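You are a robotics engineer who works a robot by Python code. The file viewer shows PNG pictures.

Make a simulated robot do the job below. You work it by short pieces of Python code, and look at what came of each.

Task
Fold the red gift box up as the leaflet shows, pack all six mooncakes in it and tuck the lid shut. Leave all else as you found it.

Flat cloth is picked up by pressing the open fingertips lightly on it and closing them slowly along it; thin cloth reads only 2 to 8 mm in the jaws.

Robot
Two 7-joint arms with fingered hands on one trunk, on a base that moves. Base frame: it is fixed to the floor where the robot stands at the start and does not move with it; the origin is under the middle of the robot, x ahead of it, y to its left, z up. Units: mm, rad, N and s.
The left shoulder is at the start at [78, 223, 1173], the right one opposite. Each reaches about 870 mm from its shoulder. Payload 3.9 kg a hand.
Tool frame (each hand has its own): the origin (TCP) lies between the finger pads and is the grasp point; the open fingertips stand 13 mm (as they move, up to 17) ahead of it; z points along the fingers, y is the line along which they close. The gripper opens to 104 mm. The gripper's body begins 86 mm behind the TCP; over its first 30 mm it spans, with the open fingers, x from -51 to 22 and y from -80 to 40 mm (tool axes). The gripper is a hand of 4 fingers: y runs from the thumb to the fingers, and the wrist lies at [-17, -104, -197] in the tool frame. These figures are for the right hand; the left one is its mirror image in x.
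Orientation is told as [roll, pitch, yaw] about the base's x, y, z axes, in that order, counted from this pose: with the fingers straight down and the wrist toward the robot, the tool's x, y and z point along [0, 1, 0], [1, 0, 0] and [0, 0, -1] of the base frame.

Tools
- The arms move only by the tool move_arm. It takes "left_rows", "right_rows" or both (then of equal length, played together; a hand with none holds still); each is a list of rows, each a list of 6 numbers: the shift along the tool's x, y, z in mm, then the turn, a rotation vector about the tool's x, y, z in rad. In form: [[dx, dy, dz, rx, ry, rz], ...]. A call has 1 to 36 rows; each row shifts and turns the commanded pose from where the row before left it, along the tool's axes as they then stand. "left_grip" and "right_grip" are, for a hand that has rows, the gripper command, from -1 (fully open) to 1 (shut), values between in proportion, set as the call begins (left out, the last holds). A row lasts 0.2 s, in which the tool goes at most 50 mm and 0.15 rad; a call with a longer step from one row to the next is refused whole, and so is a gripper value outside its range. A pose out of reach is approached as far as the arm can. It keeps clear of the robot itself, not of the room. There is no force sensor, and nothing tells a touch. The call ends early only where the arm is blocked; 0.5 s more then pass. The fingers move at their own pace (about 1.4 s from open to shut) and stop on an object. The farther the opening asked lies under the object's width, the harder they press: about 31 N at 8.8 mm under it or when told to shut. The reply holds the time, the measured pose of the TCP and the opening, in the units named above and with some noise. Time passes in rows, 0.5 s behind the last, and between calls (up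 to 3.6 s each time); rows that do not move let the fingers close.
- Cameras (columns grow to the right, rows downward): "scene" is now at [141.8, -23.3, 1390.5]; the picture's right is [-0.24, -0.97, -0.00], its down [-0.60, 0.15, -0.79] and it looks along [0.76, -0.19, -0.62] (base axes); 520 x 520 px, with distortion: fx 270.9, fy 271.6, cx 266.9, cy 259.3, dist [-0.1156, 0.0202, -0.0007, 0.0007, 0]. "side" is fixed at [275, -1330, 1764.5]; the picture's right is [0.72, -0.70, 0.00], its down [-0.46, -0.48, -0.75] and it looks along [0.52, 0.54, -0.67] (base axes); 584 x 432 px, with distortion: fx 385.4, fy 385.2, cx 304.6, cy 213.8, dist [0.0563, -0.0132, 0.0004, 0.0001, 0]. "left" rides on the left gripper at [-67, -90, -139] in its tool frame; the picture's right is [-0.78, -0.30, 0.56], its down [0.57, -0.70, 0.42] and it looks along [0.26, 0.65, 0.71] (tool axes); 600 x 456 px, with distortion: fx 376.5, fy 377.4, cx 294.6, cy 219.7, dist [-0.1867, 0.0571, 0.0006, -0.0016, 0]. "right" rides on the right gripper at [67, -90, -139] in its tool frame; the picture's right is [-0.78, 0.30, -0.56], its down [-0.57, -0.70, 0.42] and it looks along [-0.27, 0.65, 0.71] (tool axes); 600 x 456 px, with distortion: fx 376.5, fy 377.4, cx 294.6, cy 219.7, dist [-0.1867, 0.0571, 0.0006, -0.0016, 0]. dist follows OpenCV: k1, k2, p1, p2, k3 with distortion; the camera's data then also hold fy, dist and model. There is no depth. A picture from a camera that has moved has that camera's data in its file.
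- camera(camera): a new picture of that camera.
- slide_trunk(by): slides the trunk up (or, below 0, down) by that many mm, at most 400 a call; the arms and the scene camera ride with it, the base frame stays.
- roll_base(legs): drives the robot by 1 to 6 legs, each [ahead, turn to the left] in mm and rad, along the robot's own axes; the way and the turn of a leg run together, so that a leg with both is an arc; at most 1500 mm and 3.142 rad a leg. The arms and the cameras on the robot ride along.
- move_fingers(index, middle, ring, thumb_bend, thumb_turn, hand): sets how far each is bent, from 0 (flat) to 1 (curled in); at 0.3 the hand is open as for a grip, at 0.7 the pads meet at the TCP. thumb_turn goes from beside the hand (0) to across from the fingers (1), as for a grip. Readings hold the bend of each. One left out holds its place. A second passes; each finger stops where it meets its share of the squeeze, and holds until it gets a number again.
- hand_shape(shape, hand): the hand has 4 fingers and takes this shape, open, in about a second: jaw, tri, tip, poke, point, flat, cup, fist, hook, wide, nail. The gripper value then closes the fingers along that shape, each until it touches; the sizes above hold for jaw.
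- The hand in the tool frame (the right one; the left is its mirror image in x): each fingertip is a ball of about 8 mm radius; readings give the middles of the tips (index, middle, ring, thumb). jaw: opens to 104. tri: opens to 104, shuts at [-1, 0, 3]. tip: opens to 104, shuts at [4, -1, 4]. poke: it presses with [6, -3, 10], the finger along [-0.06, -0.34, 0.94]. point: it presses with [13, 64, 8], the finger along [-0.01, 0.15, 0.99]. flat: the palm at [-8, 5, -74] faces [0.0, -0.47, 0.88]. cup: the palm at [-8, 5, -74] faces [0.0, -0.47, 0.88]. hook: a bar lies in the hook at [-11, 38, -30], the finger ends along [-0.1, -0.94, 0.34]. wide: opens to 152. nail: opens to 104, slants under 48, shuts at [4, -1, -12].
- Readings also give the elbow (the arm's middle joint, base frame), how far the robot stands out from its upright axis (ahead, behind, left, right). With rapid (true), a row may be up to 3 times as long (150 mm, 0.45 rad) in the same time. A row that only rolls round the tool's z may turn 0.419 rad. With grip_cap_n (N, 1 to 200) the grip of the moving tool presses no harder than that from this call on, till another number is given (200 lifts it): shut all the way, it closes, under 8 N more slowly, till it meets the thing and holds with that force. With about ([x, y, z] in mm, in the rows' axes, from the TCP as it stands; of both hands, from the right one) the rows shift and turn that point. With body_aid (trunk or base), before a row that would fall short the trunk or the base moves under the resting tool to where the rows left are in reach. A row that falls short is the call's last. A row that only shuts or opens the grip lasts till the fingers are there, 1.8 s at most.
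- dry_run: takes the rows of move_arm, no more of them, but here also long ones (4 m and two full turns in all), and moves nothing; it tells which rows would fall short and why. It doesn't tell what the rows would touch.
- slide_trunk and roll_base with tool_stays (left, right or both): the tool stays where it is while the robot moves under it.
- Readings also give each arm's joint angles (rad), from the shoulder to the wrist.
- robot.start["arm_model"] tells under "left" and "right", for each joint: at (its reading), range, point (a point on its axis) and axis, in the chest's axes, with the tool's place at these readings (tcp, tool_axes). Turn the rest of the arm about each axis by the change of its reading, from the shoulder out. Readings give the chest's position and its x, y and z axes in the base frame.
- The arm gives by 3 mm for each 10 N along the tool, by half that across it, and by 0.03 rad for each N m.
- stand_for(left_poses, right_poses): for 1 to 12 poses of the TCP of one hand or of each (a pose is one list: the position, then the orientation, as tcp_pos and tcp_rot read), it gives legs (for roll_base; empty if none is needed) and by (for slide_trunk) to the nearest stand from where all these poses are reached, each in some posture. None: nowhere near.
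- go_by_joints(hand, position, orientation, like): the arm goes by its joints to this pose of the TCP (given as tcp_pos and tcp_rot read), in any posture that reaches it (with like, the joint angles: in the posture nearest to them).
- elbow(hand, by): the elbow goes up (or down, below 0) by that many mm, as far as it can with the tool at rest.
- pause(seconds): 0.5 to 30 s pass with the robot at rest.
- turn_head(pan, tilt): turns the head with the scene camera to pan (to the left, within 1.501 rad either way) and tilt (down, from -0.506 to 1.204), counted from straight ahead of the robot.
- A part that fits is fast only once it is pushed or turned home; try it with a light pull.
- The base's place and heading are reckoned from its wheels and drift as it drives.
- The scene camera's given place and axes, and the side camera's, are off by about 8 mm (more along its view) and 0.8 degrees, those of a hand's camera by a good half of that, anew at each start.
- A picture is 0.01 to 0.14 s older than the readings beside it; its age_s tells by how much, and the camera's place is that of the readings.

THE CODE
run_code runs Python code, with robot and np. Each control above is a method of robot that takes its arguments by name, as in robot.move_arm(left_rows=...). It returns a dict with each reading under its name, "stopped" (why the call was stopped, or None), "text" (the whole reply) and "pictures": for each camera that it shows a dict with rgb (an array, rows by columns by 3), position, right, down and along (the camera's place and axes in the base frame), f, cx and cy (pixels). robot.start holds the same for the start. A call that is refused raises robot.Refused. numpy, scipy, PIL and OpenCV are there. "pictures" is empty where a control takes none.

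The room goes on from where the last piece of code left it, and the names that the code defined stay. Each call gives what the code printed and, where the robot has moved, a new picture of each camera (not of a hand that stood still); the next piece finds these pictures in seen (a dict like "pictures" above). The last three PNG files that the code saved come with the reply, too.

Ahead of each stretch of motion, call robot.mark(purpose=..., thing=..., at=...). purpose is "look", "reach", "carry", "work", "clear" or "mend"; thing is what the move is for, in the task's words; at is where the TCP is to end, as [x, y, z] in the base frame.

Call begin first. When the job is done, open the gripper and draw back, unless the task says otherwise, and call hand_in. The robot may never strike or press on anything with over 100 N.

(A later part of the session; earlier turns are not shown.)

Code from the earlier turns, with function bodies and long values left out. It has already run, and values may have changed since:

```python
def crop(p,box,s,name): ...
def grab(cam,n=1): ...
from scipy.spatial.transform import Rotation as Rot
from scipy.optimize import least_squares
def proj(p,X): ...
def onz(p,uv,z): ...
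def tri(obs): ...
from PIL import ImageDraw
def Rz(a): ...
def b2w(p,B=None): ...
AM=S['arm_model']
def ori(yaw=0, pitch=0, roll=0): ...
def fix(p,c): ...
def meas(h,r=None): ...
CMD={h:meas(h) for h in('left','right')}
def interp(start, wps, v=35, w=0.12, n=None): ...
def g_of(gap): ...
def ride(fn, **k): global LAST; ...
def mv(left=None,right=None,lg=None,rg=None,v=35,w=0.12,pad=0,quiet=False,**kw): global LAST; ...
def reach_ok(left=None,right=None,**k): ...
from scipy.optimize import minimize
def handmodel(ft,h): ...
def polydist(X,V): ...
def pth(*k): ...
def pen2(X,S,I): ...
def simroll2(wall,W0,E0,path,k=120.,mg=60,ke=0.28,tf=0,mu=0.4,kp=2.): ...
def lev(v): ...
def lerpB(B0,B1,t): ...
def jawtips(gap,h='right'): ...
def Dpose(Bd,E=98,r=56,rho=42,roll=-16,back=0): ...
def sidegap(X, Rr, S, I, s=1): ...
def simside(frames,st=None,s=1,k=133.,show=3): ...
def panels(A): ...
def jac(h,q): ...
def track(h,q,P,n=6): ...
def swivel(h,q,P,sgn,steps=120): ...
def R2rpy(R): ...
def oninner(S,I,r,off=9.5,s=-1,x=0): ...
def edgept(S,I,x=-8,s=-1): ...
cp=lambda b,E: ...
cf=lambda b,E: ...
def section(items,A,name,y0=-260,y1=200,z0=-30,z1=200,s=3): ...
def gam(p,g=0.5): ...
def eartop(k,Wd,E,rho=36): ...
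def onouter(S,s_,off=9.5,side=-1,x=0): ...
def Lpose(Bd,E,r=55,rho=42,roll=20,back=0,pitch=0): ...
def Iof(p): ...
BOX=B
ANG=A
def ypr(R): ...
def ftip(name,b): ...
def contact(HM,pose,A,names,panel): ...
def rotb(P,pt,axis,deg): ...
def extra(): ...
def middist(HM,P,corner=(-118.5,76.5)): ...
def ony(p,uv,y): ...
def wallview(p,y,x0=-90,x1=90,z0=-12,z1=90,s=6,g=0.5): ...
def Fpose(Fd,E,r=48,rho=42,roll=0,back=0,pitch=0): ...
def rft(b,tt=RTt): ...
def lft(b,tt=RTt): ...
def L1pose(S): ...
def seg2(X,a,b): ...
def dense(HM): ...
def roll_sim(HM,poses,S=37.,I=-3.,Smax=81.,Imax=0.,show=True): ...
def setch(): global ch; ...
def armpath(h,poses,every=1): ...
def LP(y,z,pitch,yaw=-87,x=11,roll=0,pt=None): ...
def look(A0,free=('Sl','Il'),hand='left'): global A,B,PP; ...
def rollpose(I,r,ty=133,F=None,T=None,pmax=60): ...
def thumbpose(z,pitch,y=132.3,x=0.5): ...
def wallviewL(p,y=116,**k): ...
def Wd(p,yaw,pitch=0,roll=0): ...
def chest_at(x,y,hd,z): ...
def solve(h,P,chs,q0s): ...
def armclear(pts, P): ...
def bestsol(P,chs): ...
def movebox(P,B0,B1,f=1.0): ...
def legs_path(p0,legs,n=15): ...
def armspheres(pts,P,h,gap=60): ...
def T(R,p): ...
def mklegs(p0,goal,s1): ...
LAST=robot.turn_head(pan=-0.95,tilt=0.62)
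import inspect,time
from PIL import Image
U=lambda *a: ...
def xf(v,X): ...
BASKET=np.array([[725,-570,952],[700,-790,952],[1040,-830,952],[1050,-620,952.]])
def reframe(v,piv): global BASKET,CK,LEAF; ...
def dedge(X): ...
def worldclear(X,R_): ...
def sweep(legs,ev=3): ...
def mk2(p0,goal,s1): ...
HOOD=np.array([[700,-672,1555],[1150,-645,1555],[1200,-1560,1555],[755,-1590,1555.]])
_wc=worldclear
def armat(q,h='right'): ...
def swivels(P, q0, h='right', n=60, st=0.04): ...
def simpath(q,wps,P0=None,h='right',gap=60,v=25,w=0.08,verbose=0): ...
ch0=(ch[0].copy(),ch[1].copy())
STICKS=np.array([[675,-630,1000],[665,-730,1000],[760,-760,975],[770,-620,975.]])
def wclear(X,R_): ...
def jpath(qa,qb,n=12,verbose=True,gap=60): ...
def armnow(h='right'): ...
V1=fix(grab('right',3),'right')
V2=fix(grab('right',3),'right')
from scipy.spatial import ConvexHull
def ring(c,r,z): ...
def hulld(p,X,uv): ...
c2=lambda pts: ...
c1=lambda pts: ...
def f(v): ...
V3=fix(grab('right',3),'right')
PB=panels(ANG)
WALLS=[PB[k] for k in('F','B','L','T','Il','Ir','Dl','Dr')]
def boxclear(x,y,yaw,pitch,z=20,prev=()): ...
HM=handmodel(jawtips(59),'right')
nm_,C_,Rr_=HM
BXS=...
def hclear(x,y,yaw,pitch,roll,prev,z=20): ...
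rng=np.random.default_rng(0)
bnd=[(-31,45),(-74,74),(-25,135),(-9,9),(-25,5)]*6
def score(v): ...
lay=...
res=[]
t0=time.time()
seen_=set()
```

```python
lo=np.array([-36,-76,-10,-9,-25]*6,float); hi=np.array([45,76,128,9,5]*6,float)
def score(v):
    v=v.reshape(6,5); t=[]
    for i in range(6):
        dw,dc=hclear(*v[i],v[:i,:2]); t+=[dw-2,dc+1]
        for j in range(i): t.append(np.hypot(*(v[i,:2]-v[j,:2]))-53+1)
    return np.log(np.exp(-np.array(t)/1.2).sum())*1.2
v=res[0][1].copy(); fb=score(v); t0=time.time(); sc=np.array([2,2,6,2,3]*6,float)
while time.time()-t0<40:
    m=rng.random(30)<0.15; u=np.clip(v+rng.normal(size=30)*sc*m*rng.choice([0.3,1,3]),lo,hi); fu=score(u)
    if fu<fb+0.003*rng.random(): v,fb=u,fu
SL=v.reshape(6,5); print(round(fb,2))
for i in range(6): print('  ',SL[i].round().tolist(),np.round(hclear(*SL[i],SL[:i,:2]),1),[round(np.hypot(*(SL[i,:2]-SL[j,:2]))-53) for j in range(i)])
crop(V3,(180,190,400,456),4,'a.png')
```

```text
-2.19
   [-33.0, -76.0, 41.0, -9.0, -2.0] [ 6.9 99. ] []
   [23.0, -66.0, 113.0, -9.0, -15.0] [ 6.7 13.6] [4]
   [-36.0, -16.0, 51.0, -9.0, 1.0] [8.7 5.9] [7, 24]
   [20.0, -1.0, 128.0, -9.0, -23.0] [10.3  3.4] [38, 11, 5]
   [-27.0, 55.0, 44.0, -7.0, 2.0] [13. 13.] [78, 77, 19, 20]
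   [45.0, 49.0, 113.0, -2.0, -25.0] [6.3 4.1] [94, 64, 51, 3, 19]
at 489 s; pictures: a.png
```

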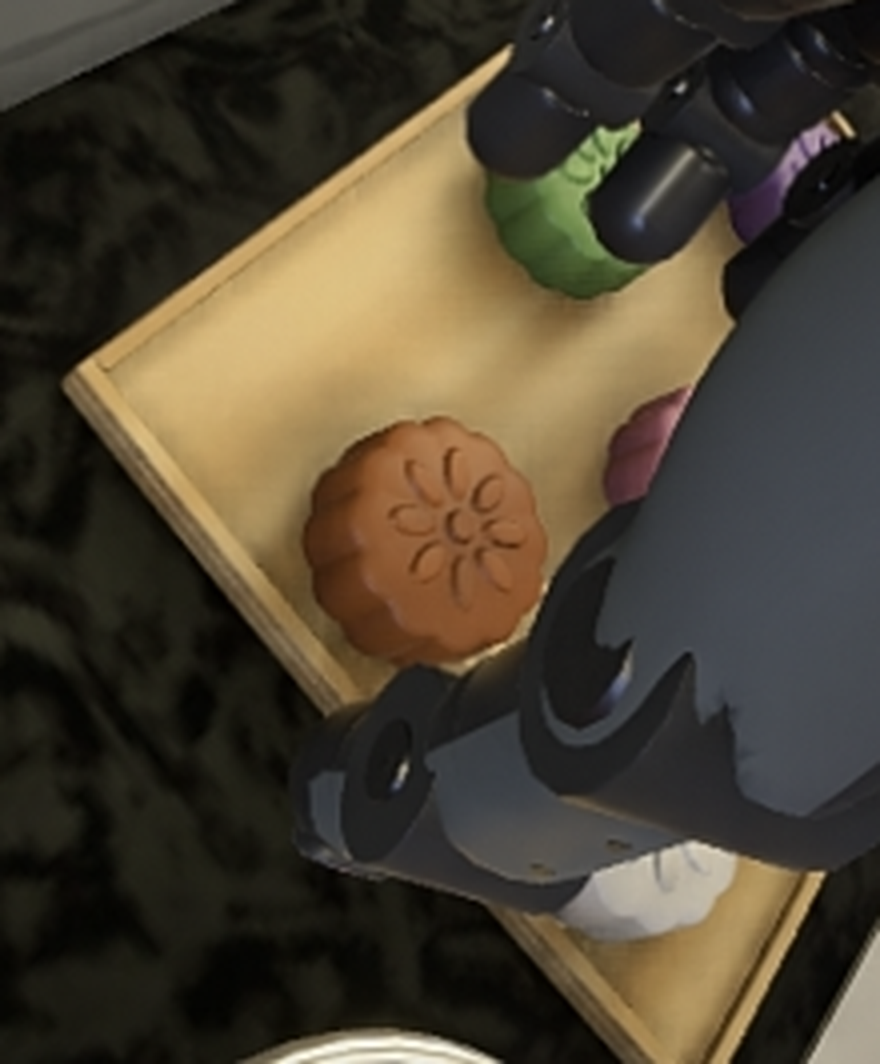

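```python
CR,CZ0,CZ1=26.5,871,895
def cakeX(c,z0=CZ0,z1=CZ1): return np.r_[ring(c,CR,z0+1),ring(c,CR,z1-5),ring(c,CR-4,z1-1.5)]
def fitc(obs,c0):
    s=least_squares(lambda v:np.concatenate([hulld(p,cakeX(v),uv) for p,uv in obs]),c0); print(s.x.round(1),s.fun.round(1)); return s.x
CK={'orange':U(1050,-997),'green':U(1101,-1109),'purple':U(1065,-1200),'yellow':U(983,-1192)}
CK['white']=fitc([(V1,c1([(340,845),(390,883),(450,877),(510,858),(545,800),(550,768)])),(V2,c2([(555,918),(590,938),(650,932),(700,912),(728,865)]))],[965,-1005])
CK['pink']=fitc([(V2,c2([(598,470),(608,435),(640,402),(685,387),(605,505)]))],[1000,-1070])
fitc([(V2,c2([(478,185),(500,250),(560,297),(620,283)]))],CK['green']); fitc([(V1,c1([(857,625),(880,678),(920,700),(985,682),(1017,630),(1005,560)]))],CK['yellow'])
TRAY=np.array([[1123.5,-950],[915.6,-981.6],[955,-1266],[1163,-1234]])
print([onz(V2,c2([q_]),877).round() for q_ in((510,38),(815,875))],onz(V1,c1([(550,48),(460,1028),(1010,495)]),877).round())
STAND=np.array([[845,-1006,1123],[885,-1010,865],[914,-1425,865],[875,-1423,1123.]])
def wclear(X,R_):
    o=_wc(X,R_); o['leaf']=min(o['leaf'],int((polydist(X,STAND)-R_).min())); o['backwall']+=7; o['hood']=int((polydist(X,HOOD)-R_).min()); o['sticks']=int((polydist(X,STICKS)-R_).min()); return o
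def segd(X,a,b):
    t=np.clip((X-a)@(b-a)/((b-a)@(b-a)),0,1); return np.linalg.norm(X-a-t[:,None]*(b-a),axis=1)
GP=U(-0.3,0.8,3.5)   # tool point that sits on the cake's axis
def pickpose(c,yaw,pitch,roll,z=884):
    R=ori(yaw,pitch,roll); return U(c[0],c[1],z)-R@GP,R
def trayclear(P,others,gap=63):
    n_,C,Rr=handmodel(jawtips(gap),'right'); X=P[0]+C@P[1].T; cen=TRAY.mean(0); T3=np.c_[TRAY+(cen-TRAY)/np.linalg.norm(cen-TRAY,axis=1)[:,None]*4,np.full(4,875)]
    dr=min((segd(X,T3[i],T3[(i+1)%4])-Rr-3).min() for i in range(4))
    dc=min([99]+[(np.hypot(np.maximum(np.hypot(X[:,0]-CK[k][0],X[:,1]-CK[k][1])-CR,0),np.maximum(X[:,2]-CZ1,0))-Rr).min() for k in others])
    return int(dr),int(dc)
order=['orange','white','green','pink','purple','yellow']
ch=(ch0[0]+[0,0,-60],ch0[1])
for i,k in enumerate(order):
    print(k,CK[k].round())
    for yw in(-100,-85,-70,-55,-40,-25,-10):
        P=pickpose(CK[k],yw,-5,SL[i,4]); q,e=track('right',np.array([-0.4,1.8,-0.8,1.3,1.5,-0.9,2.3]),P,40); pts=armat(q)[1]; c=wclear(*armspheres(pts,P,'right'))
        print('   ',yw,'e%.3f'%e,trayclear(P,order[i+1:]),'leaf',c['leaf'],'wall',c['backwall'],'bask',c['basket'],'d',int(np.linalg.norm(pts[5]-pts[1])),q.round(2).tolist())
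setch()
```

```text
[  971.8 -1003.2] [-0.4  0.6 -0.1 -0.2 -0.1 -0.  -0.5  0.5 -0.  -0.2  0.1]
[ 1014.1 -1084. ] [ 0.4 -0.1  0.7 -0.8 -0.4]
[ 1096.5 -1106.5] [-0.  0.  0. -0.]
[  983.  -1194.9] [-0.7  0.5  0.3 -0.6  0.2 -0.1]
[array([[ 1146., -1127.,   877.]]), array([[  919., -1046.,   877.]])] [[ 1142. -1098.   877.]
 [  916. -1001.   877.]
 [ 1007. -1256.   877.]]
orange [1050. -997.]
    -100 e0.000 (1, 5) leaf 53 wall 20 bask 71 d 606 [-0.26, 1.65, -0.71, 1.04, 1.91, -1.32, 2.55]
    -85 e0.000 (2, 3) leaf 60 wall 40 bask 70 d 585 [-0.35, 1.75, -0.74, 1.22, 1.87, -1.13, 2.44]
    -70 e0.000 (2, 3) leaf 62 wall 65 bask 74 d 564 [-0.43, 1.84, -0.77, 1.37, 1.81, -0.93, 2.34]
    -55 e0.000 (0, 11) leaf 58 wall 92 bask 74 d 545 [-0.51, 1.92, -0.8, 1.49, 1.7, -0.72, 2.28]
    -40 e0.000 (0, 22) leaf 51 wall 87 bask 66 d 530 [-0.61, 1.99, -0.82, 1.58, 1.53, -0.5, 2.27]
    -25 e0.000 (3, 13) leaf 41 wall 81 bask 67 d 520 [-0.77, 2.04, -0.82, 1.61, 1.16, -0.25, 2.45]
    -10 e0.050 (10, 5) leaf 48 wall 73 bask 73 d 531 [-0.64, 2.0, -0.96, 1.54, 1.09, -0.13, 2.23]
white [  972. -1003.]
    -100 e0.000 (4, 13) leaf 41 wall 68 bask 77 d 573 [-0.38, 1.8, -0.74, 1.27, 2.19, -1.28, 2.43]
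    -85 e0.000 (6, 10) leaf 49 wall 88 bask 66 d 554 [-0.42, 1.87, -0.75, 1.41, 2.08, -1.16, 2.33]
    -70 e0.000 (5, 6) leaf 59 wall 114 bask 48 d 533 [-0.47, 1.94, -0.75, 1.54, 1.95, -1.02, 2.25]
    -55 e0.000 (3, 4) leaf 55 wall 146 bask 44 d 512 [-0.54, 2.01, -0.76, 1.67, 1.8, -0.85, 2.2]
    -40 e0.000 (0, 4) leaf 46 wall 153 bask 44 d 490 [-0.64, 2.09, -0.76, 1.78, 1.6, -0.66, 2.21]
    -25 e0.000 (0, 3) leaf 33 wall 154 bask 45 d 472 [-0.8, 2.18, -0.75, 1.86, 1.29, -0.45, 2.35]
    -10 e0.000 (4, 9) leaf 12 wall 150 bask 49 d 452 [-0.57, 2.16, -1.06, 1.89, 0.74, -0.37, 2.56]
green [ 1101. -1109.]
    -100 e0.000 (19, 8) leaf 24 wall -15 bask 163 d 638 [-0.24, 1.48, -0.79, 0.6, 1.93, -1.27, 2.23]
    -85 e0.000 (22, 7) leaf 48 wall 5 bask 159 d 617 [-0.44, 1.64, -0.8, 0.92, 1.98, -1.01, 2.17]
    -70 e0.000 (12, 6) leaf 55 wall 29 bask 162 d 597 [-0.55, 1.74, -0.83, 1.11, 1.97, -0.77, 2.07]
    -55 e0.000 (4, 13) leaf 55 wall 52 bask 155 d 582 [-0.64, 1.8, -0.87, 1.24, 1.92, -0.53, 1.98]
    -40 e0.000 (-1, 21) leaf 53 wall 45 bask 144 d 571 [-0.72, 1.84, -0.89, 1.32, 1.8, -0.29, 1.92]
    -25 e0.000 (-5, 16) leaf 50 wall 39 bask 144 d 569 [-1.05, 1.82, -0.68, 1.33, 1.29, -0.04, 2.21]
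    -10 e0.000 (-7, 15) leaf 47 wall 31 bask 155 d 569 [-0.9, 1.82, -0.76, 1.3, 2.19, 0.03, 1.07]
pink [ 1014. -1084.]
    -100 e0.000 (32, 23) leaf 25 wall 15 bask 145 d 634 [-0.22, 1.5, -0.82, 0.66, 2.11, -1.55, 2.0]
    -85 e0.000 (41, 26) leaf 44 wall 35 bask 129 d 614 [-0.35, 1.63, -0.8, 0.94, 2.08, -1.36, 1.93]
    -70 e0.000 (51, 26) leaf 51 wall 62 bask 103 d 590 [-0.46, 1.74, -0.79, 1.16, 2.0, -1.17, 1.87]
    -55 e0.000 (51, 30) leaf 49 wall 96 bask 71 d 565 [-0.55, 1.84, -0.8, 1.35, 1.9, -0.96, 1.82]
    -40 e0.000 (43, 38) leaf 41 wall 110 bask 55 d 540 [-0.63, 1.94, -0.82, 1.52, 1.75, -0.74, 1.82]
    -25 e0.000 (36, 41) leaf 29 wall 113 bask 60 d 516 [-0.75, 2.02, -0.83, 1.65, 1.48, -0.52, 1.93]
    -10 e0.000 (32, 46) leaf 15 wall 112 bask 75 d 498 [-1.03, 2.11, -0.76, 1.7, 0.89, -0.26, 2.38]
purple [ 1065. -1200.]
    -100 e0.000 (-4, 24) leaf 46 wall 29 bask 224 d 610 [-0.62, 1.66, -0.86, 0.95, 2.27, -0.95, 2.22]
    -85 e0.000 (-4, 37) leaf 49 wall 49 bask 226 d 590 [-0.69, 1.75, -0.91, 1.14, 2.25, -0.71, 2.1]
    -70 e0.000 (-6, 39) leaf 47 wall 74 bask 231 d 572 [-0.72, 1.81, -0.98, 1.28, 2.18, -0.47, 2.0]
    -55 e0.000 (-5, 28) leaf 39 wall 95 bask 219 d 561 [-0.97, 1.83, -0.81, 1.37, 1.99, -0.24, 2.0]
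    -40 e0.000 (-4, 19) leaf 32 wall 88 bask 217 d 554 [0.11, 1.85, -2.01, 1.39, 2.26, 0.0, 1.55]
    -25 e0.000 (-5, 11) leaf 28 wall 82 bask 225 d 552 [-0.41, 1.84, -1.52, 1.42, 2.12, 0.19, 1.46]
    -10 e0.000 (-6, 7) leaf 25 wall 74 bask 242 d 559 [-0.38, 1.8, -1.65, 1.39, 1.96, 0.41, 1.42]
yellow [  983. -1192.]
    -100 e0.000 (3, 99) leaf 32 wall 50 bask 226 d 622 [-0.56, 1.56, -0.81, 0.79, 2.34, -1.37, 1.84]
    -85 e0.000 (8, 99) leaf 43 wall 69 bask 207 d 599 [-0.66, 1.69, -0.8, 1.05, 2.29, -1.15, 1.77]
    -70 e0.000 (11, 99) leaf 43 wall 97 bask 180 d 574 [-0.74, 1.8, -0.82, 1.26, 2.2, -0.93, 1.72]
    -55 e0.000 (8, 99) leaf 35 wall 132 bask 156 d 547 [-0.83, 1.89, -0.82, 1.45, 2.05, -0.7, 1.72]
    -40 e0.000 (2, 99) leaf 22 wall 147 bask 149 d 523 [-1.03, 1.98, -0.73, 1.61, 1.78, -0.45, 1.84]
    -25 e0.000 (0, 99) leaf 6 wall 151 bask 156 d 500 [-1.1, 2.04, -0.85, 1.71, 1.05, -0.21, 2.39]
    -10 e0.056 (0, 99) leaf -4 wall 151 bask 174 d 497 [-0.51, 2.0, -1.4, 1.69, 0.78, -0.23, 2.33]
at 489 s; pictures: none, as the robot has not moved
```

```python
pm,Rm=meas('right'); CMD['right']=((pm+U(1072.5,-910.2,1023.9))/2,CMD['right'][1]); print(np.degrees(Rot.from_matrix(Rm@CMD['right'][1].T).as_rotvec()))
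G=pickpose(CK['orange'],-65,-5,-2,885); Hh=(G[0]+[0,0,112],G[1])
print(simpath(np.array(LAST['right_joint angles']),[Hh]))
assert reach_ok(right=[Hh])
robot.mark(purpose='reach',thing='orange mooncake',at=G[0].tolist())
mv(right=[Hh],rg=g_of(65),v=35,quiet=True); q=armnow()
V4=fix(grab('right',3),'right'); m1=meas('right')
ride(robot.slide_trunk,by=-60); q=armnow(); print(CMD['right'][0])
V5=fix(grab('right',3),'right')
def cakeov(p,name,box=(120,160,440,456),s=3.5,ks=None,pts=None):
    im=Image.fromarray(p['rgb']).crop(box); im=im.resize((int(im.width*s),int(im.height*s)),Image.BICUBIC); d=ImageDraw.Draw(im,'RGBA'); tf=lambda uv:(uv+0.5-np.array(box[:2]))*s
    for k in (ks if ks is not None else CK):
        c=CK[k] if isinstance(k,str) else k; z0=CZ0 if len(c)==2 else c[2]; uv=proj(p,cakeX(c,z0,z0+24)); h=ConvexHull(uv); d.polygon([tuple(u) for u in tf(uv[h.vertices])],outline=(0,255,255,200))
        u=tf(proj(p,U(c[0],c[1],z0+24)))[0]; d.ellipse([u[0]-2,u[1]-2,u[0]+2,u[1]+2],fill=(0,255,255,255))
    if pts is not None:
        for u in tf(proj(p,pts)): d.ellipse([u[0]-3,u[1]-3,u[0]+3,u[1]+3],outline=(255,255,0,255))
    im.save(name)
cakeov(V4,'a.png'); cakeov(V5,'b.png')
```

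```text
[-0.   0.3 -0.7]
(array([-0.9,  2.1, -0.5,  1.5,  2.1, -0.8,  2.2]), {'box': 339, 'leaf': 139, 'basket': 59, 'counter': 119, 'backwall': 68, 'hood': 44, 'sticks': 297}, np.float64(0.09), np.float64(0.0))
right [1049.1 -998.5 1002.3] [-0.84, 2.11, -0.56, 1.46, 2.11, -0.77, 2.19] elbow [757.8, -968.1, 1453.7] gap 64.4 {'box': 402, 'leaf': 140, 'basket': 91, 'counter': 120, 'backwall': 74, 'hood': 43, 'sticks': 321}
None [267.6, -1066.0, 1.542] [265.2, -1065.8, 1284.6]
right [1050.2 -997.9  941.2] [-0.84, 2.11, -0.56, 1.46, 2.1, -0.77, 2.19] elbow [754.1, -967.1, 1395.2] gap 64.4 {'box': 386, 'leaf': 100, 'basket': 79, 'counter': 60, 'backwall': 74, 'hood': 103, 'sticks': 286}
[1051.3 -995.8  939.4]
at 492 s; pictures: scene, right, left, side, a.png, b.png
```

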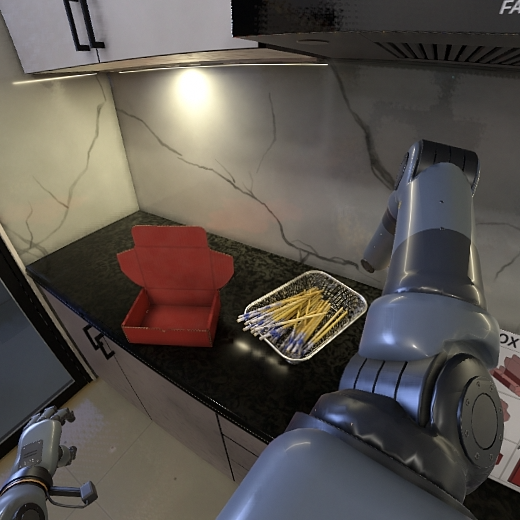

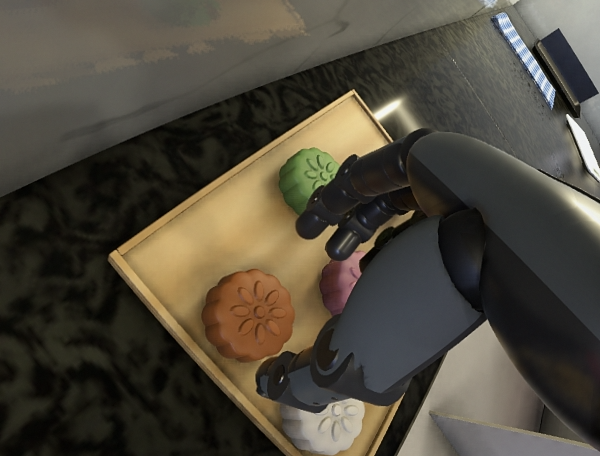

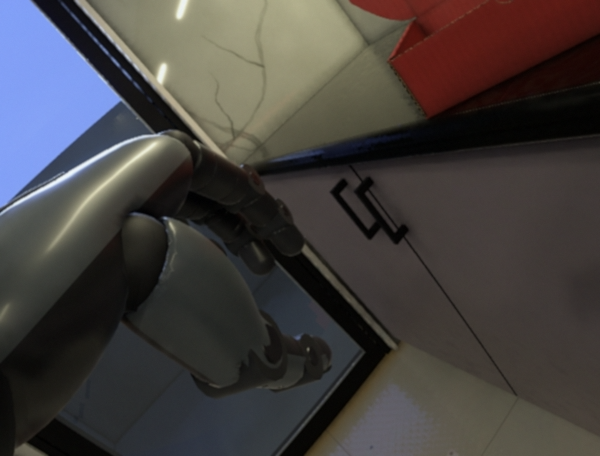

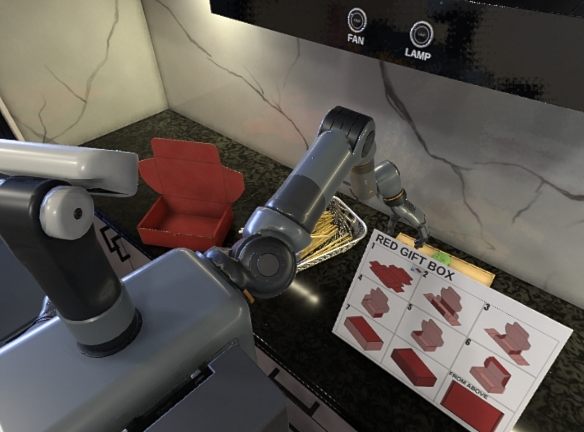

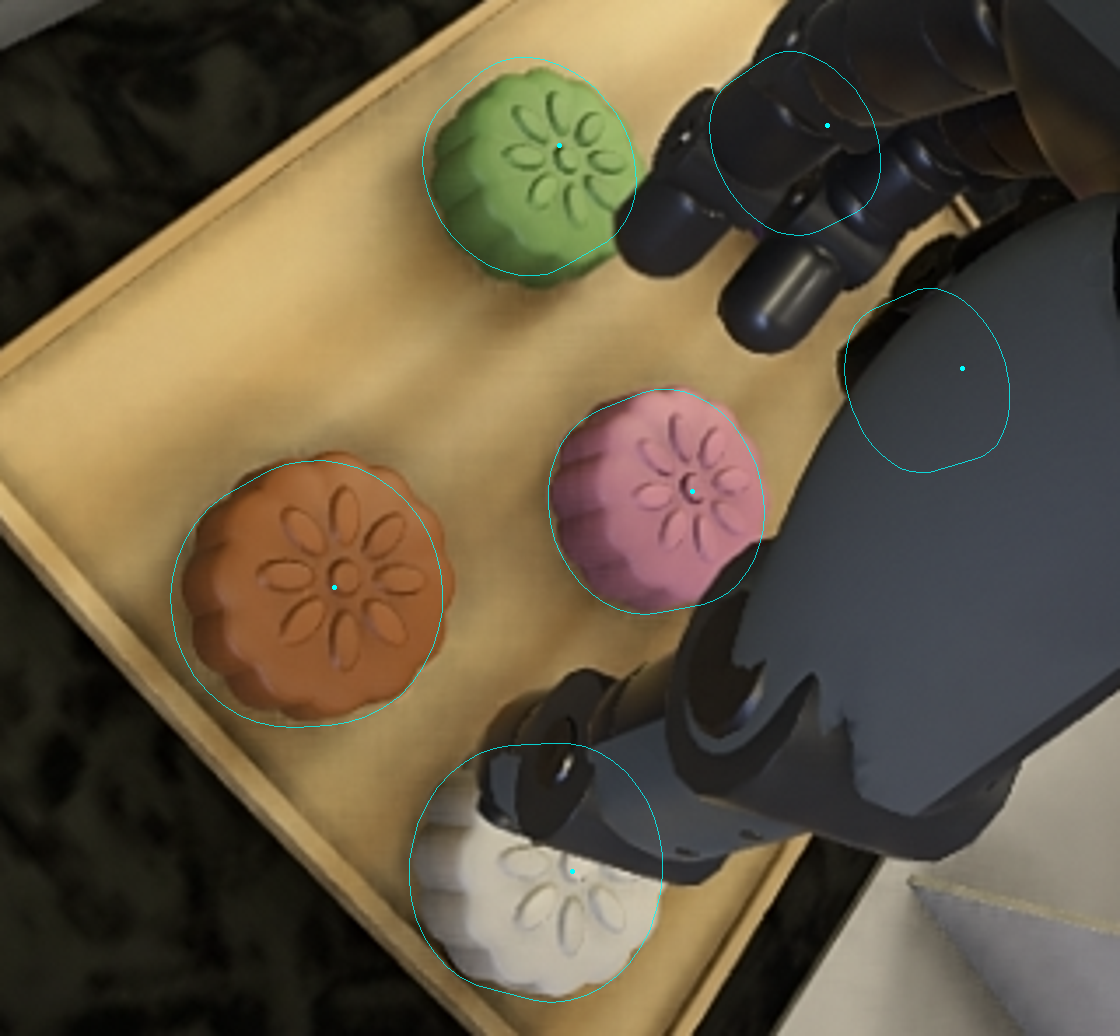

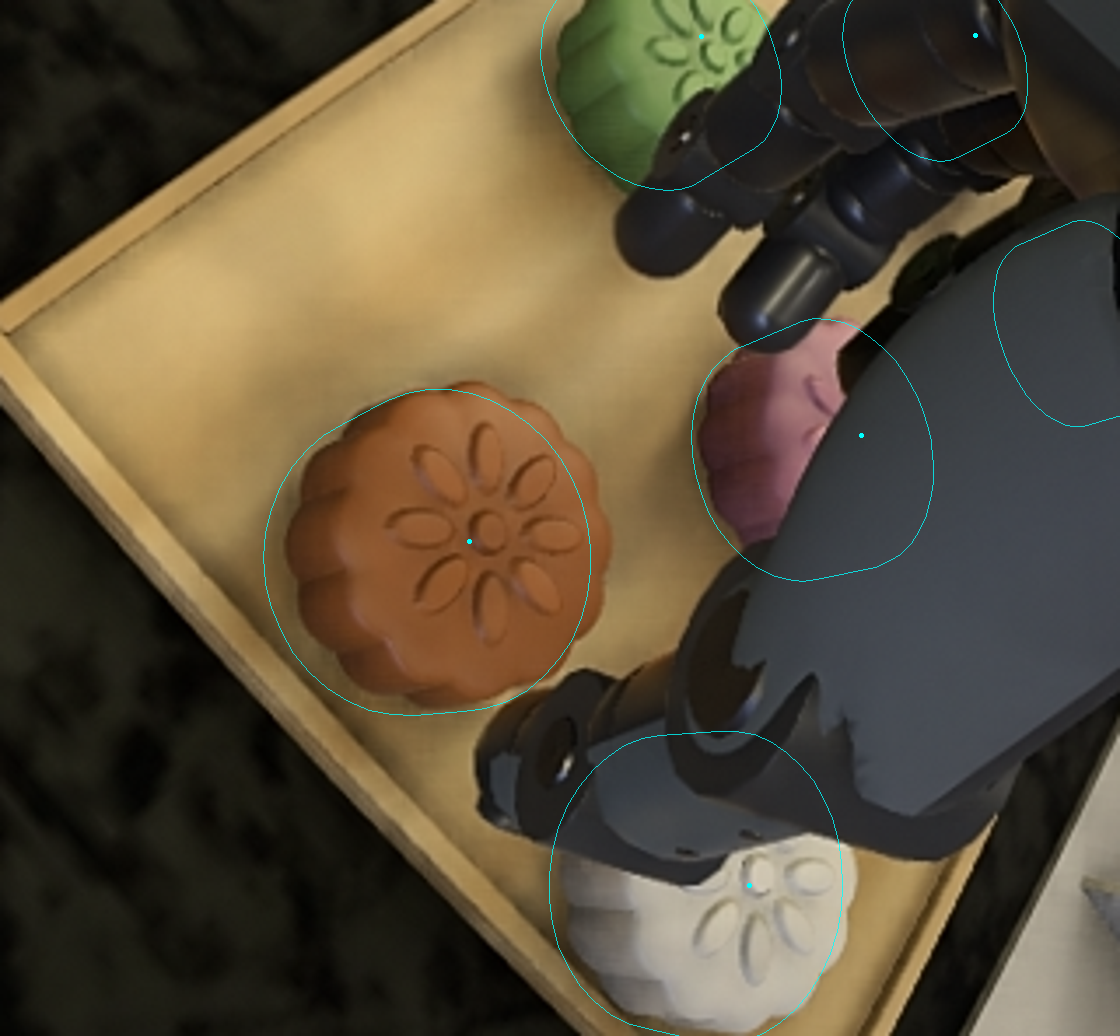

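```python
c4=lambda pts:np.array(pts,float)/3.5+[120,160]-0.5
o_=tri([(V1,c1([(368,366)])[0]),(V2,c2([(453,526)])[0]),(V3,c2([(460,526)])[0]),(V4,c4([(344,577)])[0]),(V5,c4([(487,532)])[0])]); print(o_)
print(tri([(V2,c2([(603,160)])[0]),(V4,c4([(566,158)])[0]),(V5,c4([(712,57)])[0])]))
print(tri([(V4,c4([(576,869)])[0]),(V5,c4([(757,876)])[0])]))
for z in(894,896,898): print(z,[onz(p,c4([u]),z)[0,:2].round(1).tolist() for p,u in((V4,(344,577)),(V5,(487,532)),(V4,(566,158)),(V5,(712,57)),(V4,(576,869)),(V5,(757,876)),(V4,(693,489)))])
o5=c4([(286,545),(305,480),(345,432),(400,398),(470,381),(540,402),(590,455),(612,535),(603,605),(470,703),(375,695),(305,625)])
o4=c4([(182,590),(200,530),(270,467),(330,452),(390,467),(435,515),(455,580),(440,645),(385,700),(310,719),(245,705),(200,655)])
def f(v):
    out=[]
    for p,o,c,dv in((V4,o4,(344,577),v[5:7]),(V5,o5,(487,532),-v[5:7])):
        cc=v[:2]+dv; X=np.r_[ring(cc,v[2],v[3]),ring(cc,v[2],896-v[4]),ring(cc,v[2]-3,896-v[4]*0.4)]
        out+=[hulld(p,X,o),(proj(p,U(cc[0],cc[1],896))[0]-c4([c])[0])*2]
    return np.concatenate(out)
s=least_squares(f,[1050,-997,26,871,5,0,0]); print(s.x,s.fun.round(1))
crop(V5,(90,220,210,340),8,'a.png')
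print('corner',tri([(V1,c1([(92,70)])[0]),(V2,c2([(80,357)])[0]),(V5,U(115.5,250))]), 'foot',onz(V5,U(108.3,255.3),862),onz(V2,c2([(53,383)]),862),onz(V1,c1([(72,92)]),862))
```

```text
(array([ 1049.9, -1000.1,   892.3]), [array([2.4, 1.4]), array([ 0.1, -0.4]), array([-0.8, -1. ]), array([-0.8,  1. ]), array([-3.2,  0.5])])
(array([ 1098.1, -1107.7,   895.8]), [array([1.1, 2.2]), array([-0.4, -0.6]), array([-1.1, -2.5])])
(array([  973.9, -1002.9,   898.9]), [array([ 0. , -0.7]), array([-0. ,  0.9])])
894 [[1050.3, -1000.3], [1049.2, -1001.1], [1097.6, -1109.3], [1096.2, -1109.3], [971.3, -1004.6], [971.3, -1006.0], [1014.1, -1085.3]]
896 [[1050.6, -999.5], [1049.6, -1000.1], [1097.5, -1107.6], [1096.1, -1107.1], [972.2, -1003.8], [972.5, -1004.9], [1014.7, -1083.8]]
898 [[1050.9, -998.7], [1050.0, -999.0], [1097.4, -1105.9], [1096.0, -1104.9], [973.1, -1002.9], [973.7, -1003.7], [1015.3, -1082.3]]
[1050.  -999.7   26.1  873.8    2.4    0.6    0.4] [ 0.1 -0.7  0.3 -0.3  0.2 -0.2 -0.  -0.4 -0.6  0.8  1.  -0.  -0.4  0.6  0.1 -0.9 -0.9 -0.1 -0.2  0.7  0.8 -0.3 -0.7  0.5  0.6  0.1  0.6  0.7]
corner (array([1125.8, -958.6,  865.3]), [array([2.6, 2.3]), array([-1.2, -0.4]), array([-5.2, -1.2])]) foot [[1123.7 -956.5  862. ]] [[1123.3 -952.3  862. ]] [[1124.1 -951.3  862. ]]
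at 492 s; pictures: a.png
```

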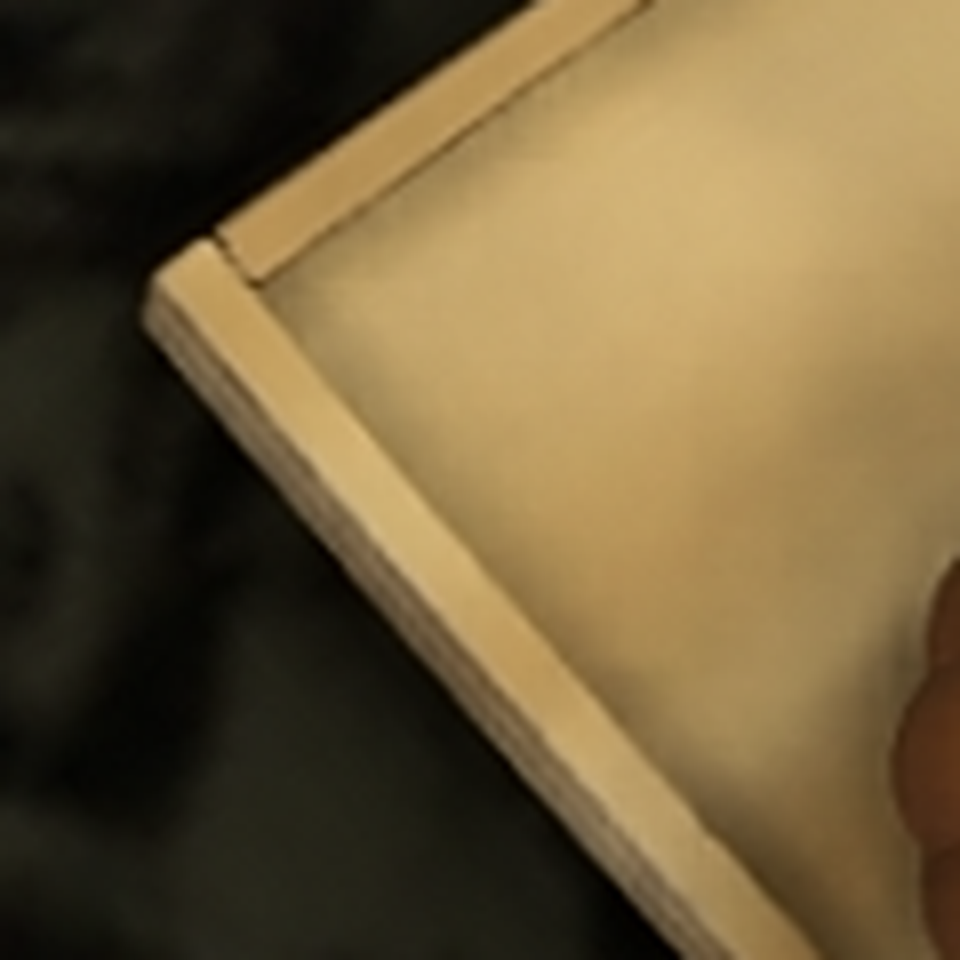

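```python
CR,CZ0,CZ1=26.0,869,894
CK.update(orange=U(1049.5,-1000.5),green=U(1096.7,-1109),white=U(971.5,-1005),pink=U(1014,-1085),purple=U(1062,-1202),yellow=U(982,-1195))
G=pickpose(CK['orange'],-65,-5,-2,884); print(trayclear(G,order[1:],64),simpath(q,[G]))
mv(right=[(G[0]+[0,0,22],G[1],25),(G[0],G[1],11)],quiet=True); q=armnow()
mv(right=[G],rg=g_of(42),grip_cap_n=10,pad=2,quiet=True); q=armnow(); print(LAST['right_fingertips'],LAST['right_bend'],G[0])
```

```text
(0, 3) (array([-0.8,  1.8, -0.4,  1.4,  1.7, -0.9,  2.3]), {'box': 381, 'leaf': 57, 'basket': 78, 'counter': 6, 'backwall': 75, 'hood': 117, 'sticks': 264}, np.float64(0.29), np.float64(0.0))
right [ 1046.3 -1002.6   890.6] [-0.8, 1.86, -0.42, 1.41, 1.76, -0.88, 2.34] elbow [775.1, -1017.5, 1352.0] gap 64.4 {'box': 381, 'leaf': 59, 'basket': 81, 'counter': 8, 'backwall': 78, 'hood': 148, 'sticks': 264}
right [ 1046.4 -1002.6   890.4] [-0.8, 1.86, -0.42, 1.41, 1.76, -0.88, 2.34] elbow [772.1, -1017.9, 1348.9] gap 45.2 {'box': 381, 'leaf': 59, 'basket': 81, 'counter': 9, 'backwall': 77, 'hood': 148, 'sticks': 264}
[[10.0, 30.9, 4.2], [-10.8, 29.7, 4.1], [-31.7, 24.3, 0.9], [-1.1, -30.8, 2.7]] [0.52, 0.53, 0.57, 0.53, 1.0] [1049.7 -999.9  887.5]
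at 495 s; pictures: scene, right, side
```

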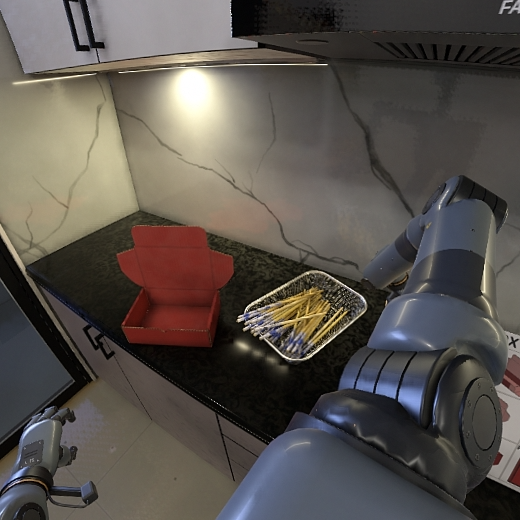

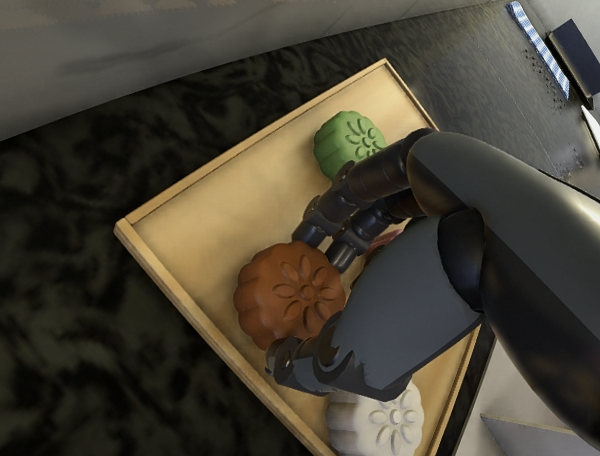

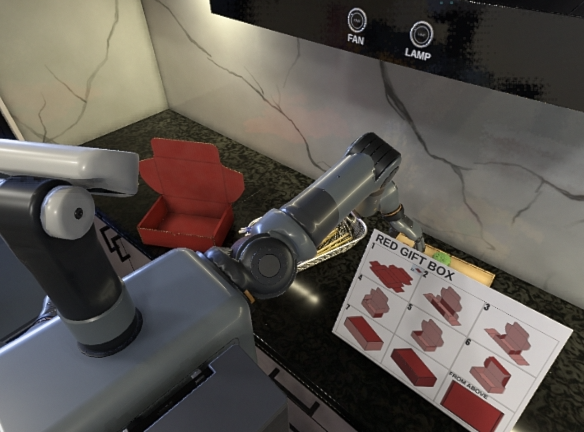

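```python
CMD['right']=(CMD['right'][0]+[-2.5,-2.3,2.2],CMD['right'][1]); G=CMD['right']
print(BASKET.round(),onz(V1,np.array([[50,297],[255,355],[303,425.]]),950).round(),onz(V2,U(272,448),950).round())
def placepose(s,zb):
    R=Rz(BOX['th'])@ori(*s[2:]); return b2w(U(s[0],s[1],zb))-R@GP,R
def carry(G,Pl,zl=935):
    y0=ypr(G[1])+[np.degrees(BOX['th']),0,0]; y1=ypr(Pl[1])+[np.degrees(BOX['th']),0,0]; o=lambda t:ori(*(y0+(y1-y0)*t))
    return [(G[0]+[0,0,18],G[1],12),(U(G[0][0]-3,G[0][1]+8,zl+10),G[1],25),(U(1025,-925,1010),o(0.15),40),(U(900,-770,1045),o(0.5),48),(U(740,-650,1050),o(0.88),48),(Pl[0]+U(12,-45,150),o(1),45),(Pl[0]+[0,0,100],Pl[1],35)]
Pl=placepose(SL[0],19); wps=carry(G,Pl)
print(simpath(q,wps+[Pl],gap=45,verbose=3))
```

```text
[[ 716. -602.  952.]
 [ 683. -821.  952.]
 [1021. -873.  952.]
 [1039. -664.  952.]] [[1050. -733.  950.]
 [1012. -874.  950.]
 [ 957. -907.  950.]] [[1008. -890.  950.]]
   [ 1047. -1002.   908.] [-0.87, 1.97, -0.43, 1.44, 1.89, -0.81, 2.29] [ 767. -998. 1367.] {'box': 384, 'leaf': 73, 'basket': 88, 'counter': 27, 'backwall': 78, 'hood': 128, 'sticks': 271}
   [1040. -980.  958.] [-0.85, 2.23, -0.6, 1.54, 2.19, -0.69, 2.12] [ 741. -943. 1411.] {'box': 372, 'leaf': 112, 'basket': 70, 'counter': 77, 'backwall': 91, 'hood': 84, 'sticks': 279}
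   [1029. -939.  997.] [-0.74, 2.41, -0.71, 1.67, 2.24, -0.58, 1.97] [ 712. -917. 1445.] {'box': 348, 'leaf': 131, 'basket': 51, 'counter': 116, 'backwall': 106, 'hood': 50, 'sticks': 276}
   [1002. -897. 1016.] [-0.68, 2.56, -0.74, 1.82, 2.2, -0.46, 1.9] [ 682. -898. 1471.] {'box': 296, 'leaf': 135, 'basket': 53, 'counter': 135, 'backwall': 125, 'hood': 30, 'sticks': 240}
   [ 968. -855. 1026.] [-0.39, 2.55, -0.85, 2.0, 1.78, -0.48, 2.06] [ 676. -935. 1495.] {'box': 247, 'leaf': 144, 'basket': 53, 'counter': 144, 'backwall': 153, 'hood': 12, 'sticks': 193}
   [ 934. -812. 1035.] [-0.19, 2.54, -0.9, 2.11, 1.53, -0.51, 2.06] [ 674. -964. 1505.] {'box': 212, 'leaf': 164, 'basket': 62, 'counter': 154, 'backwall': 179, 'hood': 6, 'sticks': 152}
   [ 900. -770. 1045.] [-0.11, 2.56, -0.87, 2.18, 1.42, -0.51, 1.99] [ 670. -973. 1511.] {'box': 193, 'leaf': 193, 'basket': 72, 'counter': 163, 'backwall': 206, 'hood': 5, 'sticks': 119}
   [ 860. -740. 1046.] [-0.06, 2.56, -0.84, 2.25, 1.28, -0.48, 1.95] [ 668. -980. 1513.] {'box': 185, 'leaf': 214, 'basket': 73, 'counter': 164, 'backwall': 243, 'hood': 6, 'sticks': 88}
   [ 820. -710. 1048.] [-0.05, 2.56, -0.78, 2.3, 1.19, -0.44, 1.87] [ 667. -980. 1514.] {'box': 136, 'leaf': 238, 'basket': 74, 'counter': 165, 'backwall': 278, 'hood': 6, 'sticks': 67}
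   [ 780. -680. 1049.] [-0.06, 2.54, -0.69, 2.32, 1.15, -0.41, 1.76] [ 670. -976. 1511.] {'box': 98, 'leaf': 266, 'basket': 75, 'counter': 166, 'backwall': 315, 'hood': 5, 'sticks': 57}
   [ 740. -650. 1050.] [-0.12, 2.52, -0.55, 2.31, 1.16, -0.37, 1.61] [ 673. -966. 1507.] {'box': 72, 'leaf': 288, 'basket': 76, 'counter': 167, 'backwall': 356, 'hood': 6, 'sticks': 45}
   [ 701. -595. 1041.] [-0.39, 2.45, -0.18, 2.18, 1.25, -0.42, 1.45] [ 687. -931. 1484.] {'box': 59, 'leaf': 309, 'basket': 72, 'counter': 158, 'backwall': 395, 'hood': 17, 'sticks': 32}
   [ 671. -544. 1018.] [-0.74, 2.54, 0.14, 2.0, 1.31, -0.35, 1.41] [ 671. -876. 1467.] {'box': 56, 'leaf': 313, 'basket': 79, 'counter': 135, 'backwall': 424, 'hood': 38, 'sticks': 50}
   [ 663. -514.  960.] [-1.14, 2.56, 0.44, 1.8, 1.15, -0.37, 1.51] [ 680. -840. 1414.] {'box': 24, 'leaf': 297, 'basket': 75, 'counter': 77, 'backwall': 430, 'hood': 85, 'sticks': 79}
   [ 663. -514.  885.] [-1.14, 2.56, 0.28, 1.84, 0.63, -0.26, 2.01] [ 683. -842. 1412.] {'box': 10, 'leaf': 295, 'basket': 63, 'counter': 2, 'backwall': 430, 'hood': 86, 'sticks': 42}
(array([-1.1,  2.6,  0.3,  1.8,  0.6, -0.3,  2. ]), {'box': 10, 'leaf': 73, 'basket': 49, 'counter': 2, 'backwall': 78, 'hood': 5, 'sticks': 32}, np.float64(0.0), np.float64(0.15))
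at 495 s; pictures: none, as the robot has not moved
```

```python
BASKET=np.array([[716,-602,952],[683,-835,952],[1012,-915,952],[1065,-680,952.]])
q=np.array(LAST['right_joint angles']); setch()
def spheres(q,gap,cake):
    P,pts=armat(q); X,R_=armspheres(pts,P,'right',gap)
    if cake: X=np.r_[X,P[0]+np.array([[14,0,8],[-14,0,8],[0,14,8],[0,-14,8.]])@P[1].T]; R_=np.r_[R_,[15]*4]
    return X,R_,P
def jworst(qs,gap=45,cake=True,n=12,verbose=False):
    worst={}; tilt=0
    for qa,qb in zip(qs,qs[1:]):
        for t in np.linspace(0,1,n+1):
            X,R_,P=spheres(qa+(qb-qa)*t,gap,cake); c=wclear(X,R_); tl=np.degrees(np.arccos(-P[1][2,2])); tilt=max(tilt,tl)
            for k in c: worst[k]=min(worst.get(k,999),c[k])
            if verbose: print(round(t,2),P[0].round(),round(tl),X[7].round(),c)
    return worst,round(tilt)
qs_=simpath(q,[(G[0]+[0,0,60],G[1])])[0]; print(qs_.round(2))
for Hb in((Pl[0]+[0,0,110],Pl[1]),(Pl[0]+[-10,-30,170],Pl[1])):
    q0=track('right',np.array([-0.5,1.3,0.8,2.0,1.2,-1.0,0.5]),Hb,40)[0]
    fam=swivels(Hb,q0,n=80,st=0.06)
    for f_ in fam[::6]: print(f_.round(2).tolist(),armat(f_)[1][3].round(),jworst([qs_,f_]))
    print()
```

```text
[-0.9  2.2 -0.6  1.5  2.2 -0.7  2.1]
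[1.96, 1.46, -2.53, 1.96, 1.06, -0.57, 1.39] [ 724. -860. 1415.] ({'box': -12, 'leaf': 63, 'basket': -18, 'counter': -15, 'backwall': 78, 'hood': 80, 'sticks': -16}, 32)
[1.76, 1.54, -2.27, 1.97, 1.06, -0.67, 1.31] [ 739. -873. 1390.] ({'box': -8, 'leaf': 74, 'basket': -18, 'counter': -15, 'backwall': 78, 'hood': 96, 'sticks': -4}, 30)
[1.55, 1.58, -2.01, 1.98, 1.05, -0.75, 1.25] [ 749. -882. 1369.] ({'box': -9, 'leaf': 81, 'basket': -18, 'counter': -15, 'backwall': 78, 'hood': 96, 'sticks': 0}, 29)
[1.32, 1.6, -1.74, 1.98, 1.04, -0.82, 1.21] [ 756. -890. 1350.] ({'box': -7, 'leaf': 86, 'basket': -15, 'counter': -15, 'backwall': 78, 'hood': 96, 'sticks': 4}, 29)
[1.09, 1.6, -1.47, 1.98, 1.03, -0.88, 1.17] [ 761. -896. 1331.] ({'box': -5, 'leaf': 89, 'basket': -16, 'counter': -15, 'backwall': 78, 'hood': 96, 'sticks': 1}, 29)
[0.87, 1.57, -1.2, 1.98, 1.02, -0.94, 1.12] [ 765. -903. 1310.] ({'box': -4, 'leaf': 89, 'basket': -17, 'counter': -15, 'backwall': 78, 'hood': 96, 'sticks': 0}, 29)
[0.65, 1.51, -0.94, 1.96, 0.99, -1.02, 1.07] [ 768. -909. 1283.] ({'box': -5, 'leaf': 87, 'basket': -16, 'counter': -15, 'backwall': 78, 'hood': 96, 'sticks': 0}, 30)
[0.46, 1.41, -0.69, 1.95, 0.94, -1.12, 1.0] [ 766. -916. 1247.] ({'box': -8, 'leaf': 82, 'basket': -18, 'counter': -15, 'backwall': 78, 'hood': 96, 'sticks': -5}, 32)
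[0.32, 1.25, -0.46, 1.93, 0.85, -1.25, 0.9] [ 757. -922. 1200.] ({'box': -12, 'leaf': 74, 'basket': -18, 'counter': -15, 'backwall': 78, 'hood': 96, 'sticks': -12}, 35)
[0.25, 1.05, -0.29, 1.91, 0.73, -1.39, 0.77] [ 734. -922. 1147.] ({'box': -11, 'leaf': 50, 'basket': -20, 'counter': -15, 'backwall': 78, 'hood': 96, 'sticks': -16}, 38)
[0.23, 0.83, -0.15, 1.88, 0.58, -1.51, 0.62] [ 697. -917. 1099.] ({'box': -7, 'leaf': 41, 'basket': -20, 'counter': -15, 'backwall': 78, 'hood': 96, 'sticks': -17}, 39)
[0.25, 0.61, -0.02, 1.85, 0.41, -1.61, 0.46] [ 651. -905. 1063.] ({'box': -10, 'leaf': 35, 'basket': -28, 'counter': -15, 'backwall': 78, 'hood': 96, 'sticks': -17}, 40)
[0.29, 0.39, 0.1, 1.82, 0.23, -1.67, 0.29] [ 600. -889. 1040.] ({'box': -12, 'leaf': 28, 'basket': -35, 'counter': -15, 'backwall': 78, 'hood': 96, 'sticks': -17}, 40)
[0.36, 0.2, 0.24, 1.79, 0.04, -1.69, 0.11] [ 548. -869. 1031.] ({'box': -11, 'leaf': 23, 'basket': -35, 'counter': -15, 'backwall': 78, 'hood': 96, 'sticks': -19}, 39)
[0.45, 0.02, 0.39, 1.76, -0.15, -1.68, -0.06] [ 498. -847. 1036.] ({'box': -10, 'leaf': 23, 'basket': -28, 'counter': -15, 'backwall': 78, 'hood': 96, 'sticks': 6}, 37)
[0.57, -0.14, 0.57, 1.73, -0.32, -1.64, -0.23] [ 453. -825. 1053.] ({'box': -15, 'leaf': 27, 'basket': -19, 'counter': -15, 'backwall': 78, 'hood': 96, 'sticks': 23}, 35)
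[0.71, -0.26, 0.77, 1.71, -0.49, -1.58, -0.37] [ 416. -804. 1078.] ({'box': -13, 'leaf': 32, 'basket': -17, 'counter': -15, 'backwall': 78, 'hood': 96, 'sticks': 45}, 33)
[0.88, -0.35, 0.99, 1.7, -0.63, -1.51, -0.5] [ 387. -785. 1109.] ({'box': -13, 'leaf': 39, 'basket': -17, 'counter': -15, 'backwall': 78, 'hood': 96, 'sticks': 64}, 32)

[-0.17, 2.04, -0.13, 2.23, 1.21, -0.73, 1.19] [ 751. -977. 1408.] ({'box': 50, 'leaf': 102, 'basket': -14, 'counter': 24, 'backwall': 78, 'hood': 87, 'sticks': -15}, 26)
at 495 s; pictures: none, as the robot has not moved
```

```python
def simq(q,wps,gap=45,cake=True,v=40,w=0.13,verbose=0):
    P0=armat(q)[0]; worst={}; q=np.array(q,float); rg=np.array(AM['right']['range']); mm=9; emax=0; jump=0
    for i,P in enumerate(interp(P0,[x[:2] for x in wps],v,w)):
        qo=q; q,e=track('right',q,P,4); emax=max(emax,e); jump=max(jump,np.abs(q-qo).max()); X,R_,_=spheres(q,gap,cake); c=wclear(X,R_)
        for k in c: worst[k]=min(worst.get(k,999),c[k])
        mm=min(mm,np.minimum(q-rg[:,0],rg[:,1]-q).min())
        if verbose and i%verbose==0: print('  ',P[0].round(),q.round(2).tolist(),X[7].round(),c)
    return q,{k:worst[k] for k in('box','leaf','basket','backwall','hood','sticks')},float(round(mm,2)),float(round(emax,3)),float(round(jump,2))
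for j1 in(-0.8,-0.3,0.2,0.6,1.0):
    q0=track('right',q+np.array([j1+0.8,0,-(j1+0.8),0,0,0,0]),G,20)[0]
    r=simq(q0,wps); print(q0.round(2).tolist(),r[0].round(2).tolist(),r[1:])
```

```text
[-0.8, 1.86, -0.42, 1.41, 1.76, -0.87, 2.33] [-1.03, 2.55, 0.4, 1.84, 1.26, -0.39, 1.42] ({'box': 39, 'leaf': 73, 'basket': 21, 'backwall': 78, 'hood': 5, 'sticks': 28}, 0.0, 0.0, 0.29)
[-0.33, 1.9, -0.94, 1.44, 1.79, -0.83, 2.32] [-1.04, 2.54, 0.41, 1.84, 1.26, -0.41, 1.41] ({'box': 39, 'leaf': 73, 'basket': 21, 'backwall': 78, 'hood': 5, 'sticks': 28}, 0.01, 0.0, 0.23)
[0.16, 1.9, -1.45, 1.45, 1.79, -0.82, 2.32] [0.47, 1.41, -0.72, 1.94, 0.92, -1.1, 1.01] ({'box': 39, 'leaf': 73, 'basket': 21, 'backwall': 78, 'hood': 16, 'sticks': 28}, 0.15, 0.0, 0.21)
[0.56, 1.9, -1.85, 1.45, 1.78, -0.81, 2.31] [0.85, 1.55, -1.21, 1.96, 0.99, -0.93, 1.13] ({'box': 39, 'leaf': 73, 'basket': 21, 'backwall': 78, 'hood': 47, 'sticks': 28}, 0.16, 0.0, 0.13)
[0.95, 1.89, -2.26, 1.43, 1.78, -0.79, 2.31] [1.2, 1.59, -1.63, 1.97, 1.01, -0.83, 1.21] ({'box': 39, 'leaf': 72, 'basket': 21, 'backwall': 78, 'hood': 81, 'sticks': 28}, 0.16, 0.0, 0.13)
at 495 s; pictures: none, as the robot has not moved
```

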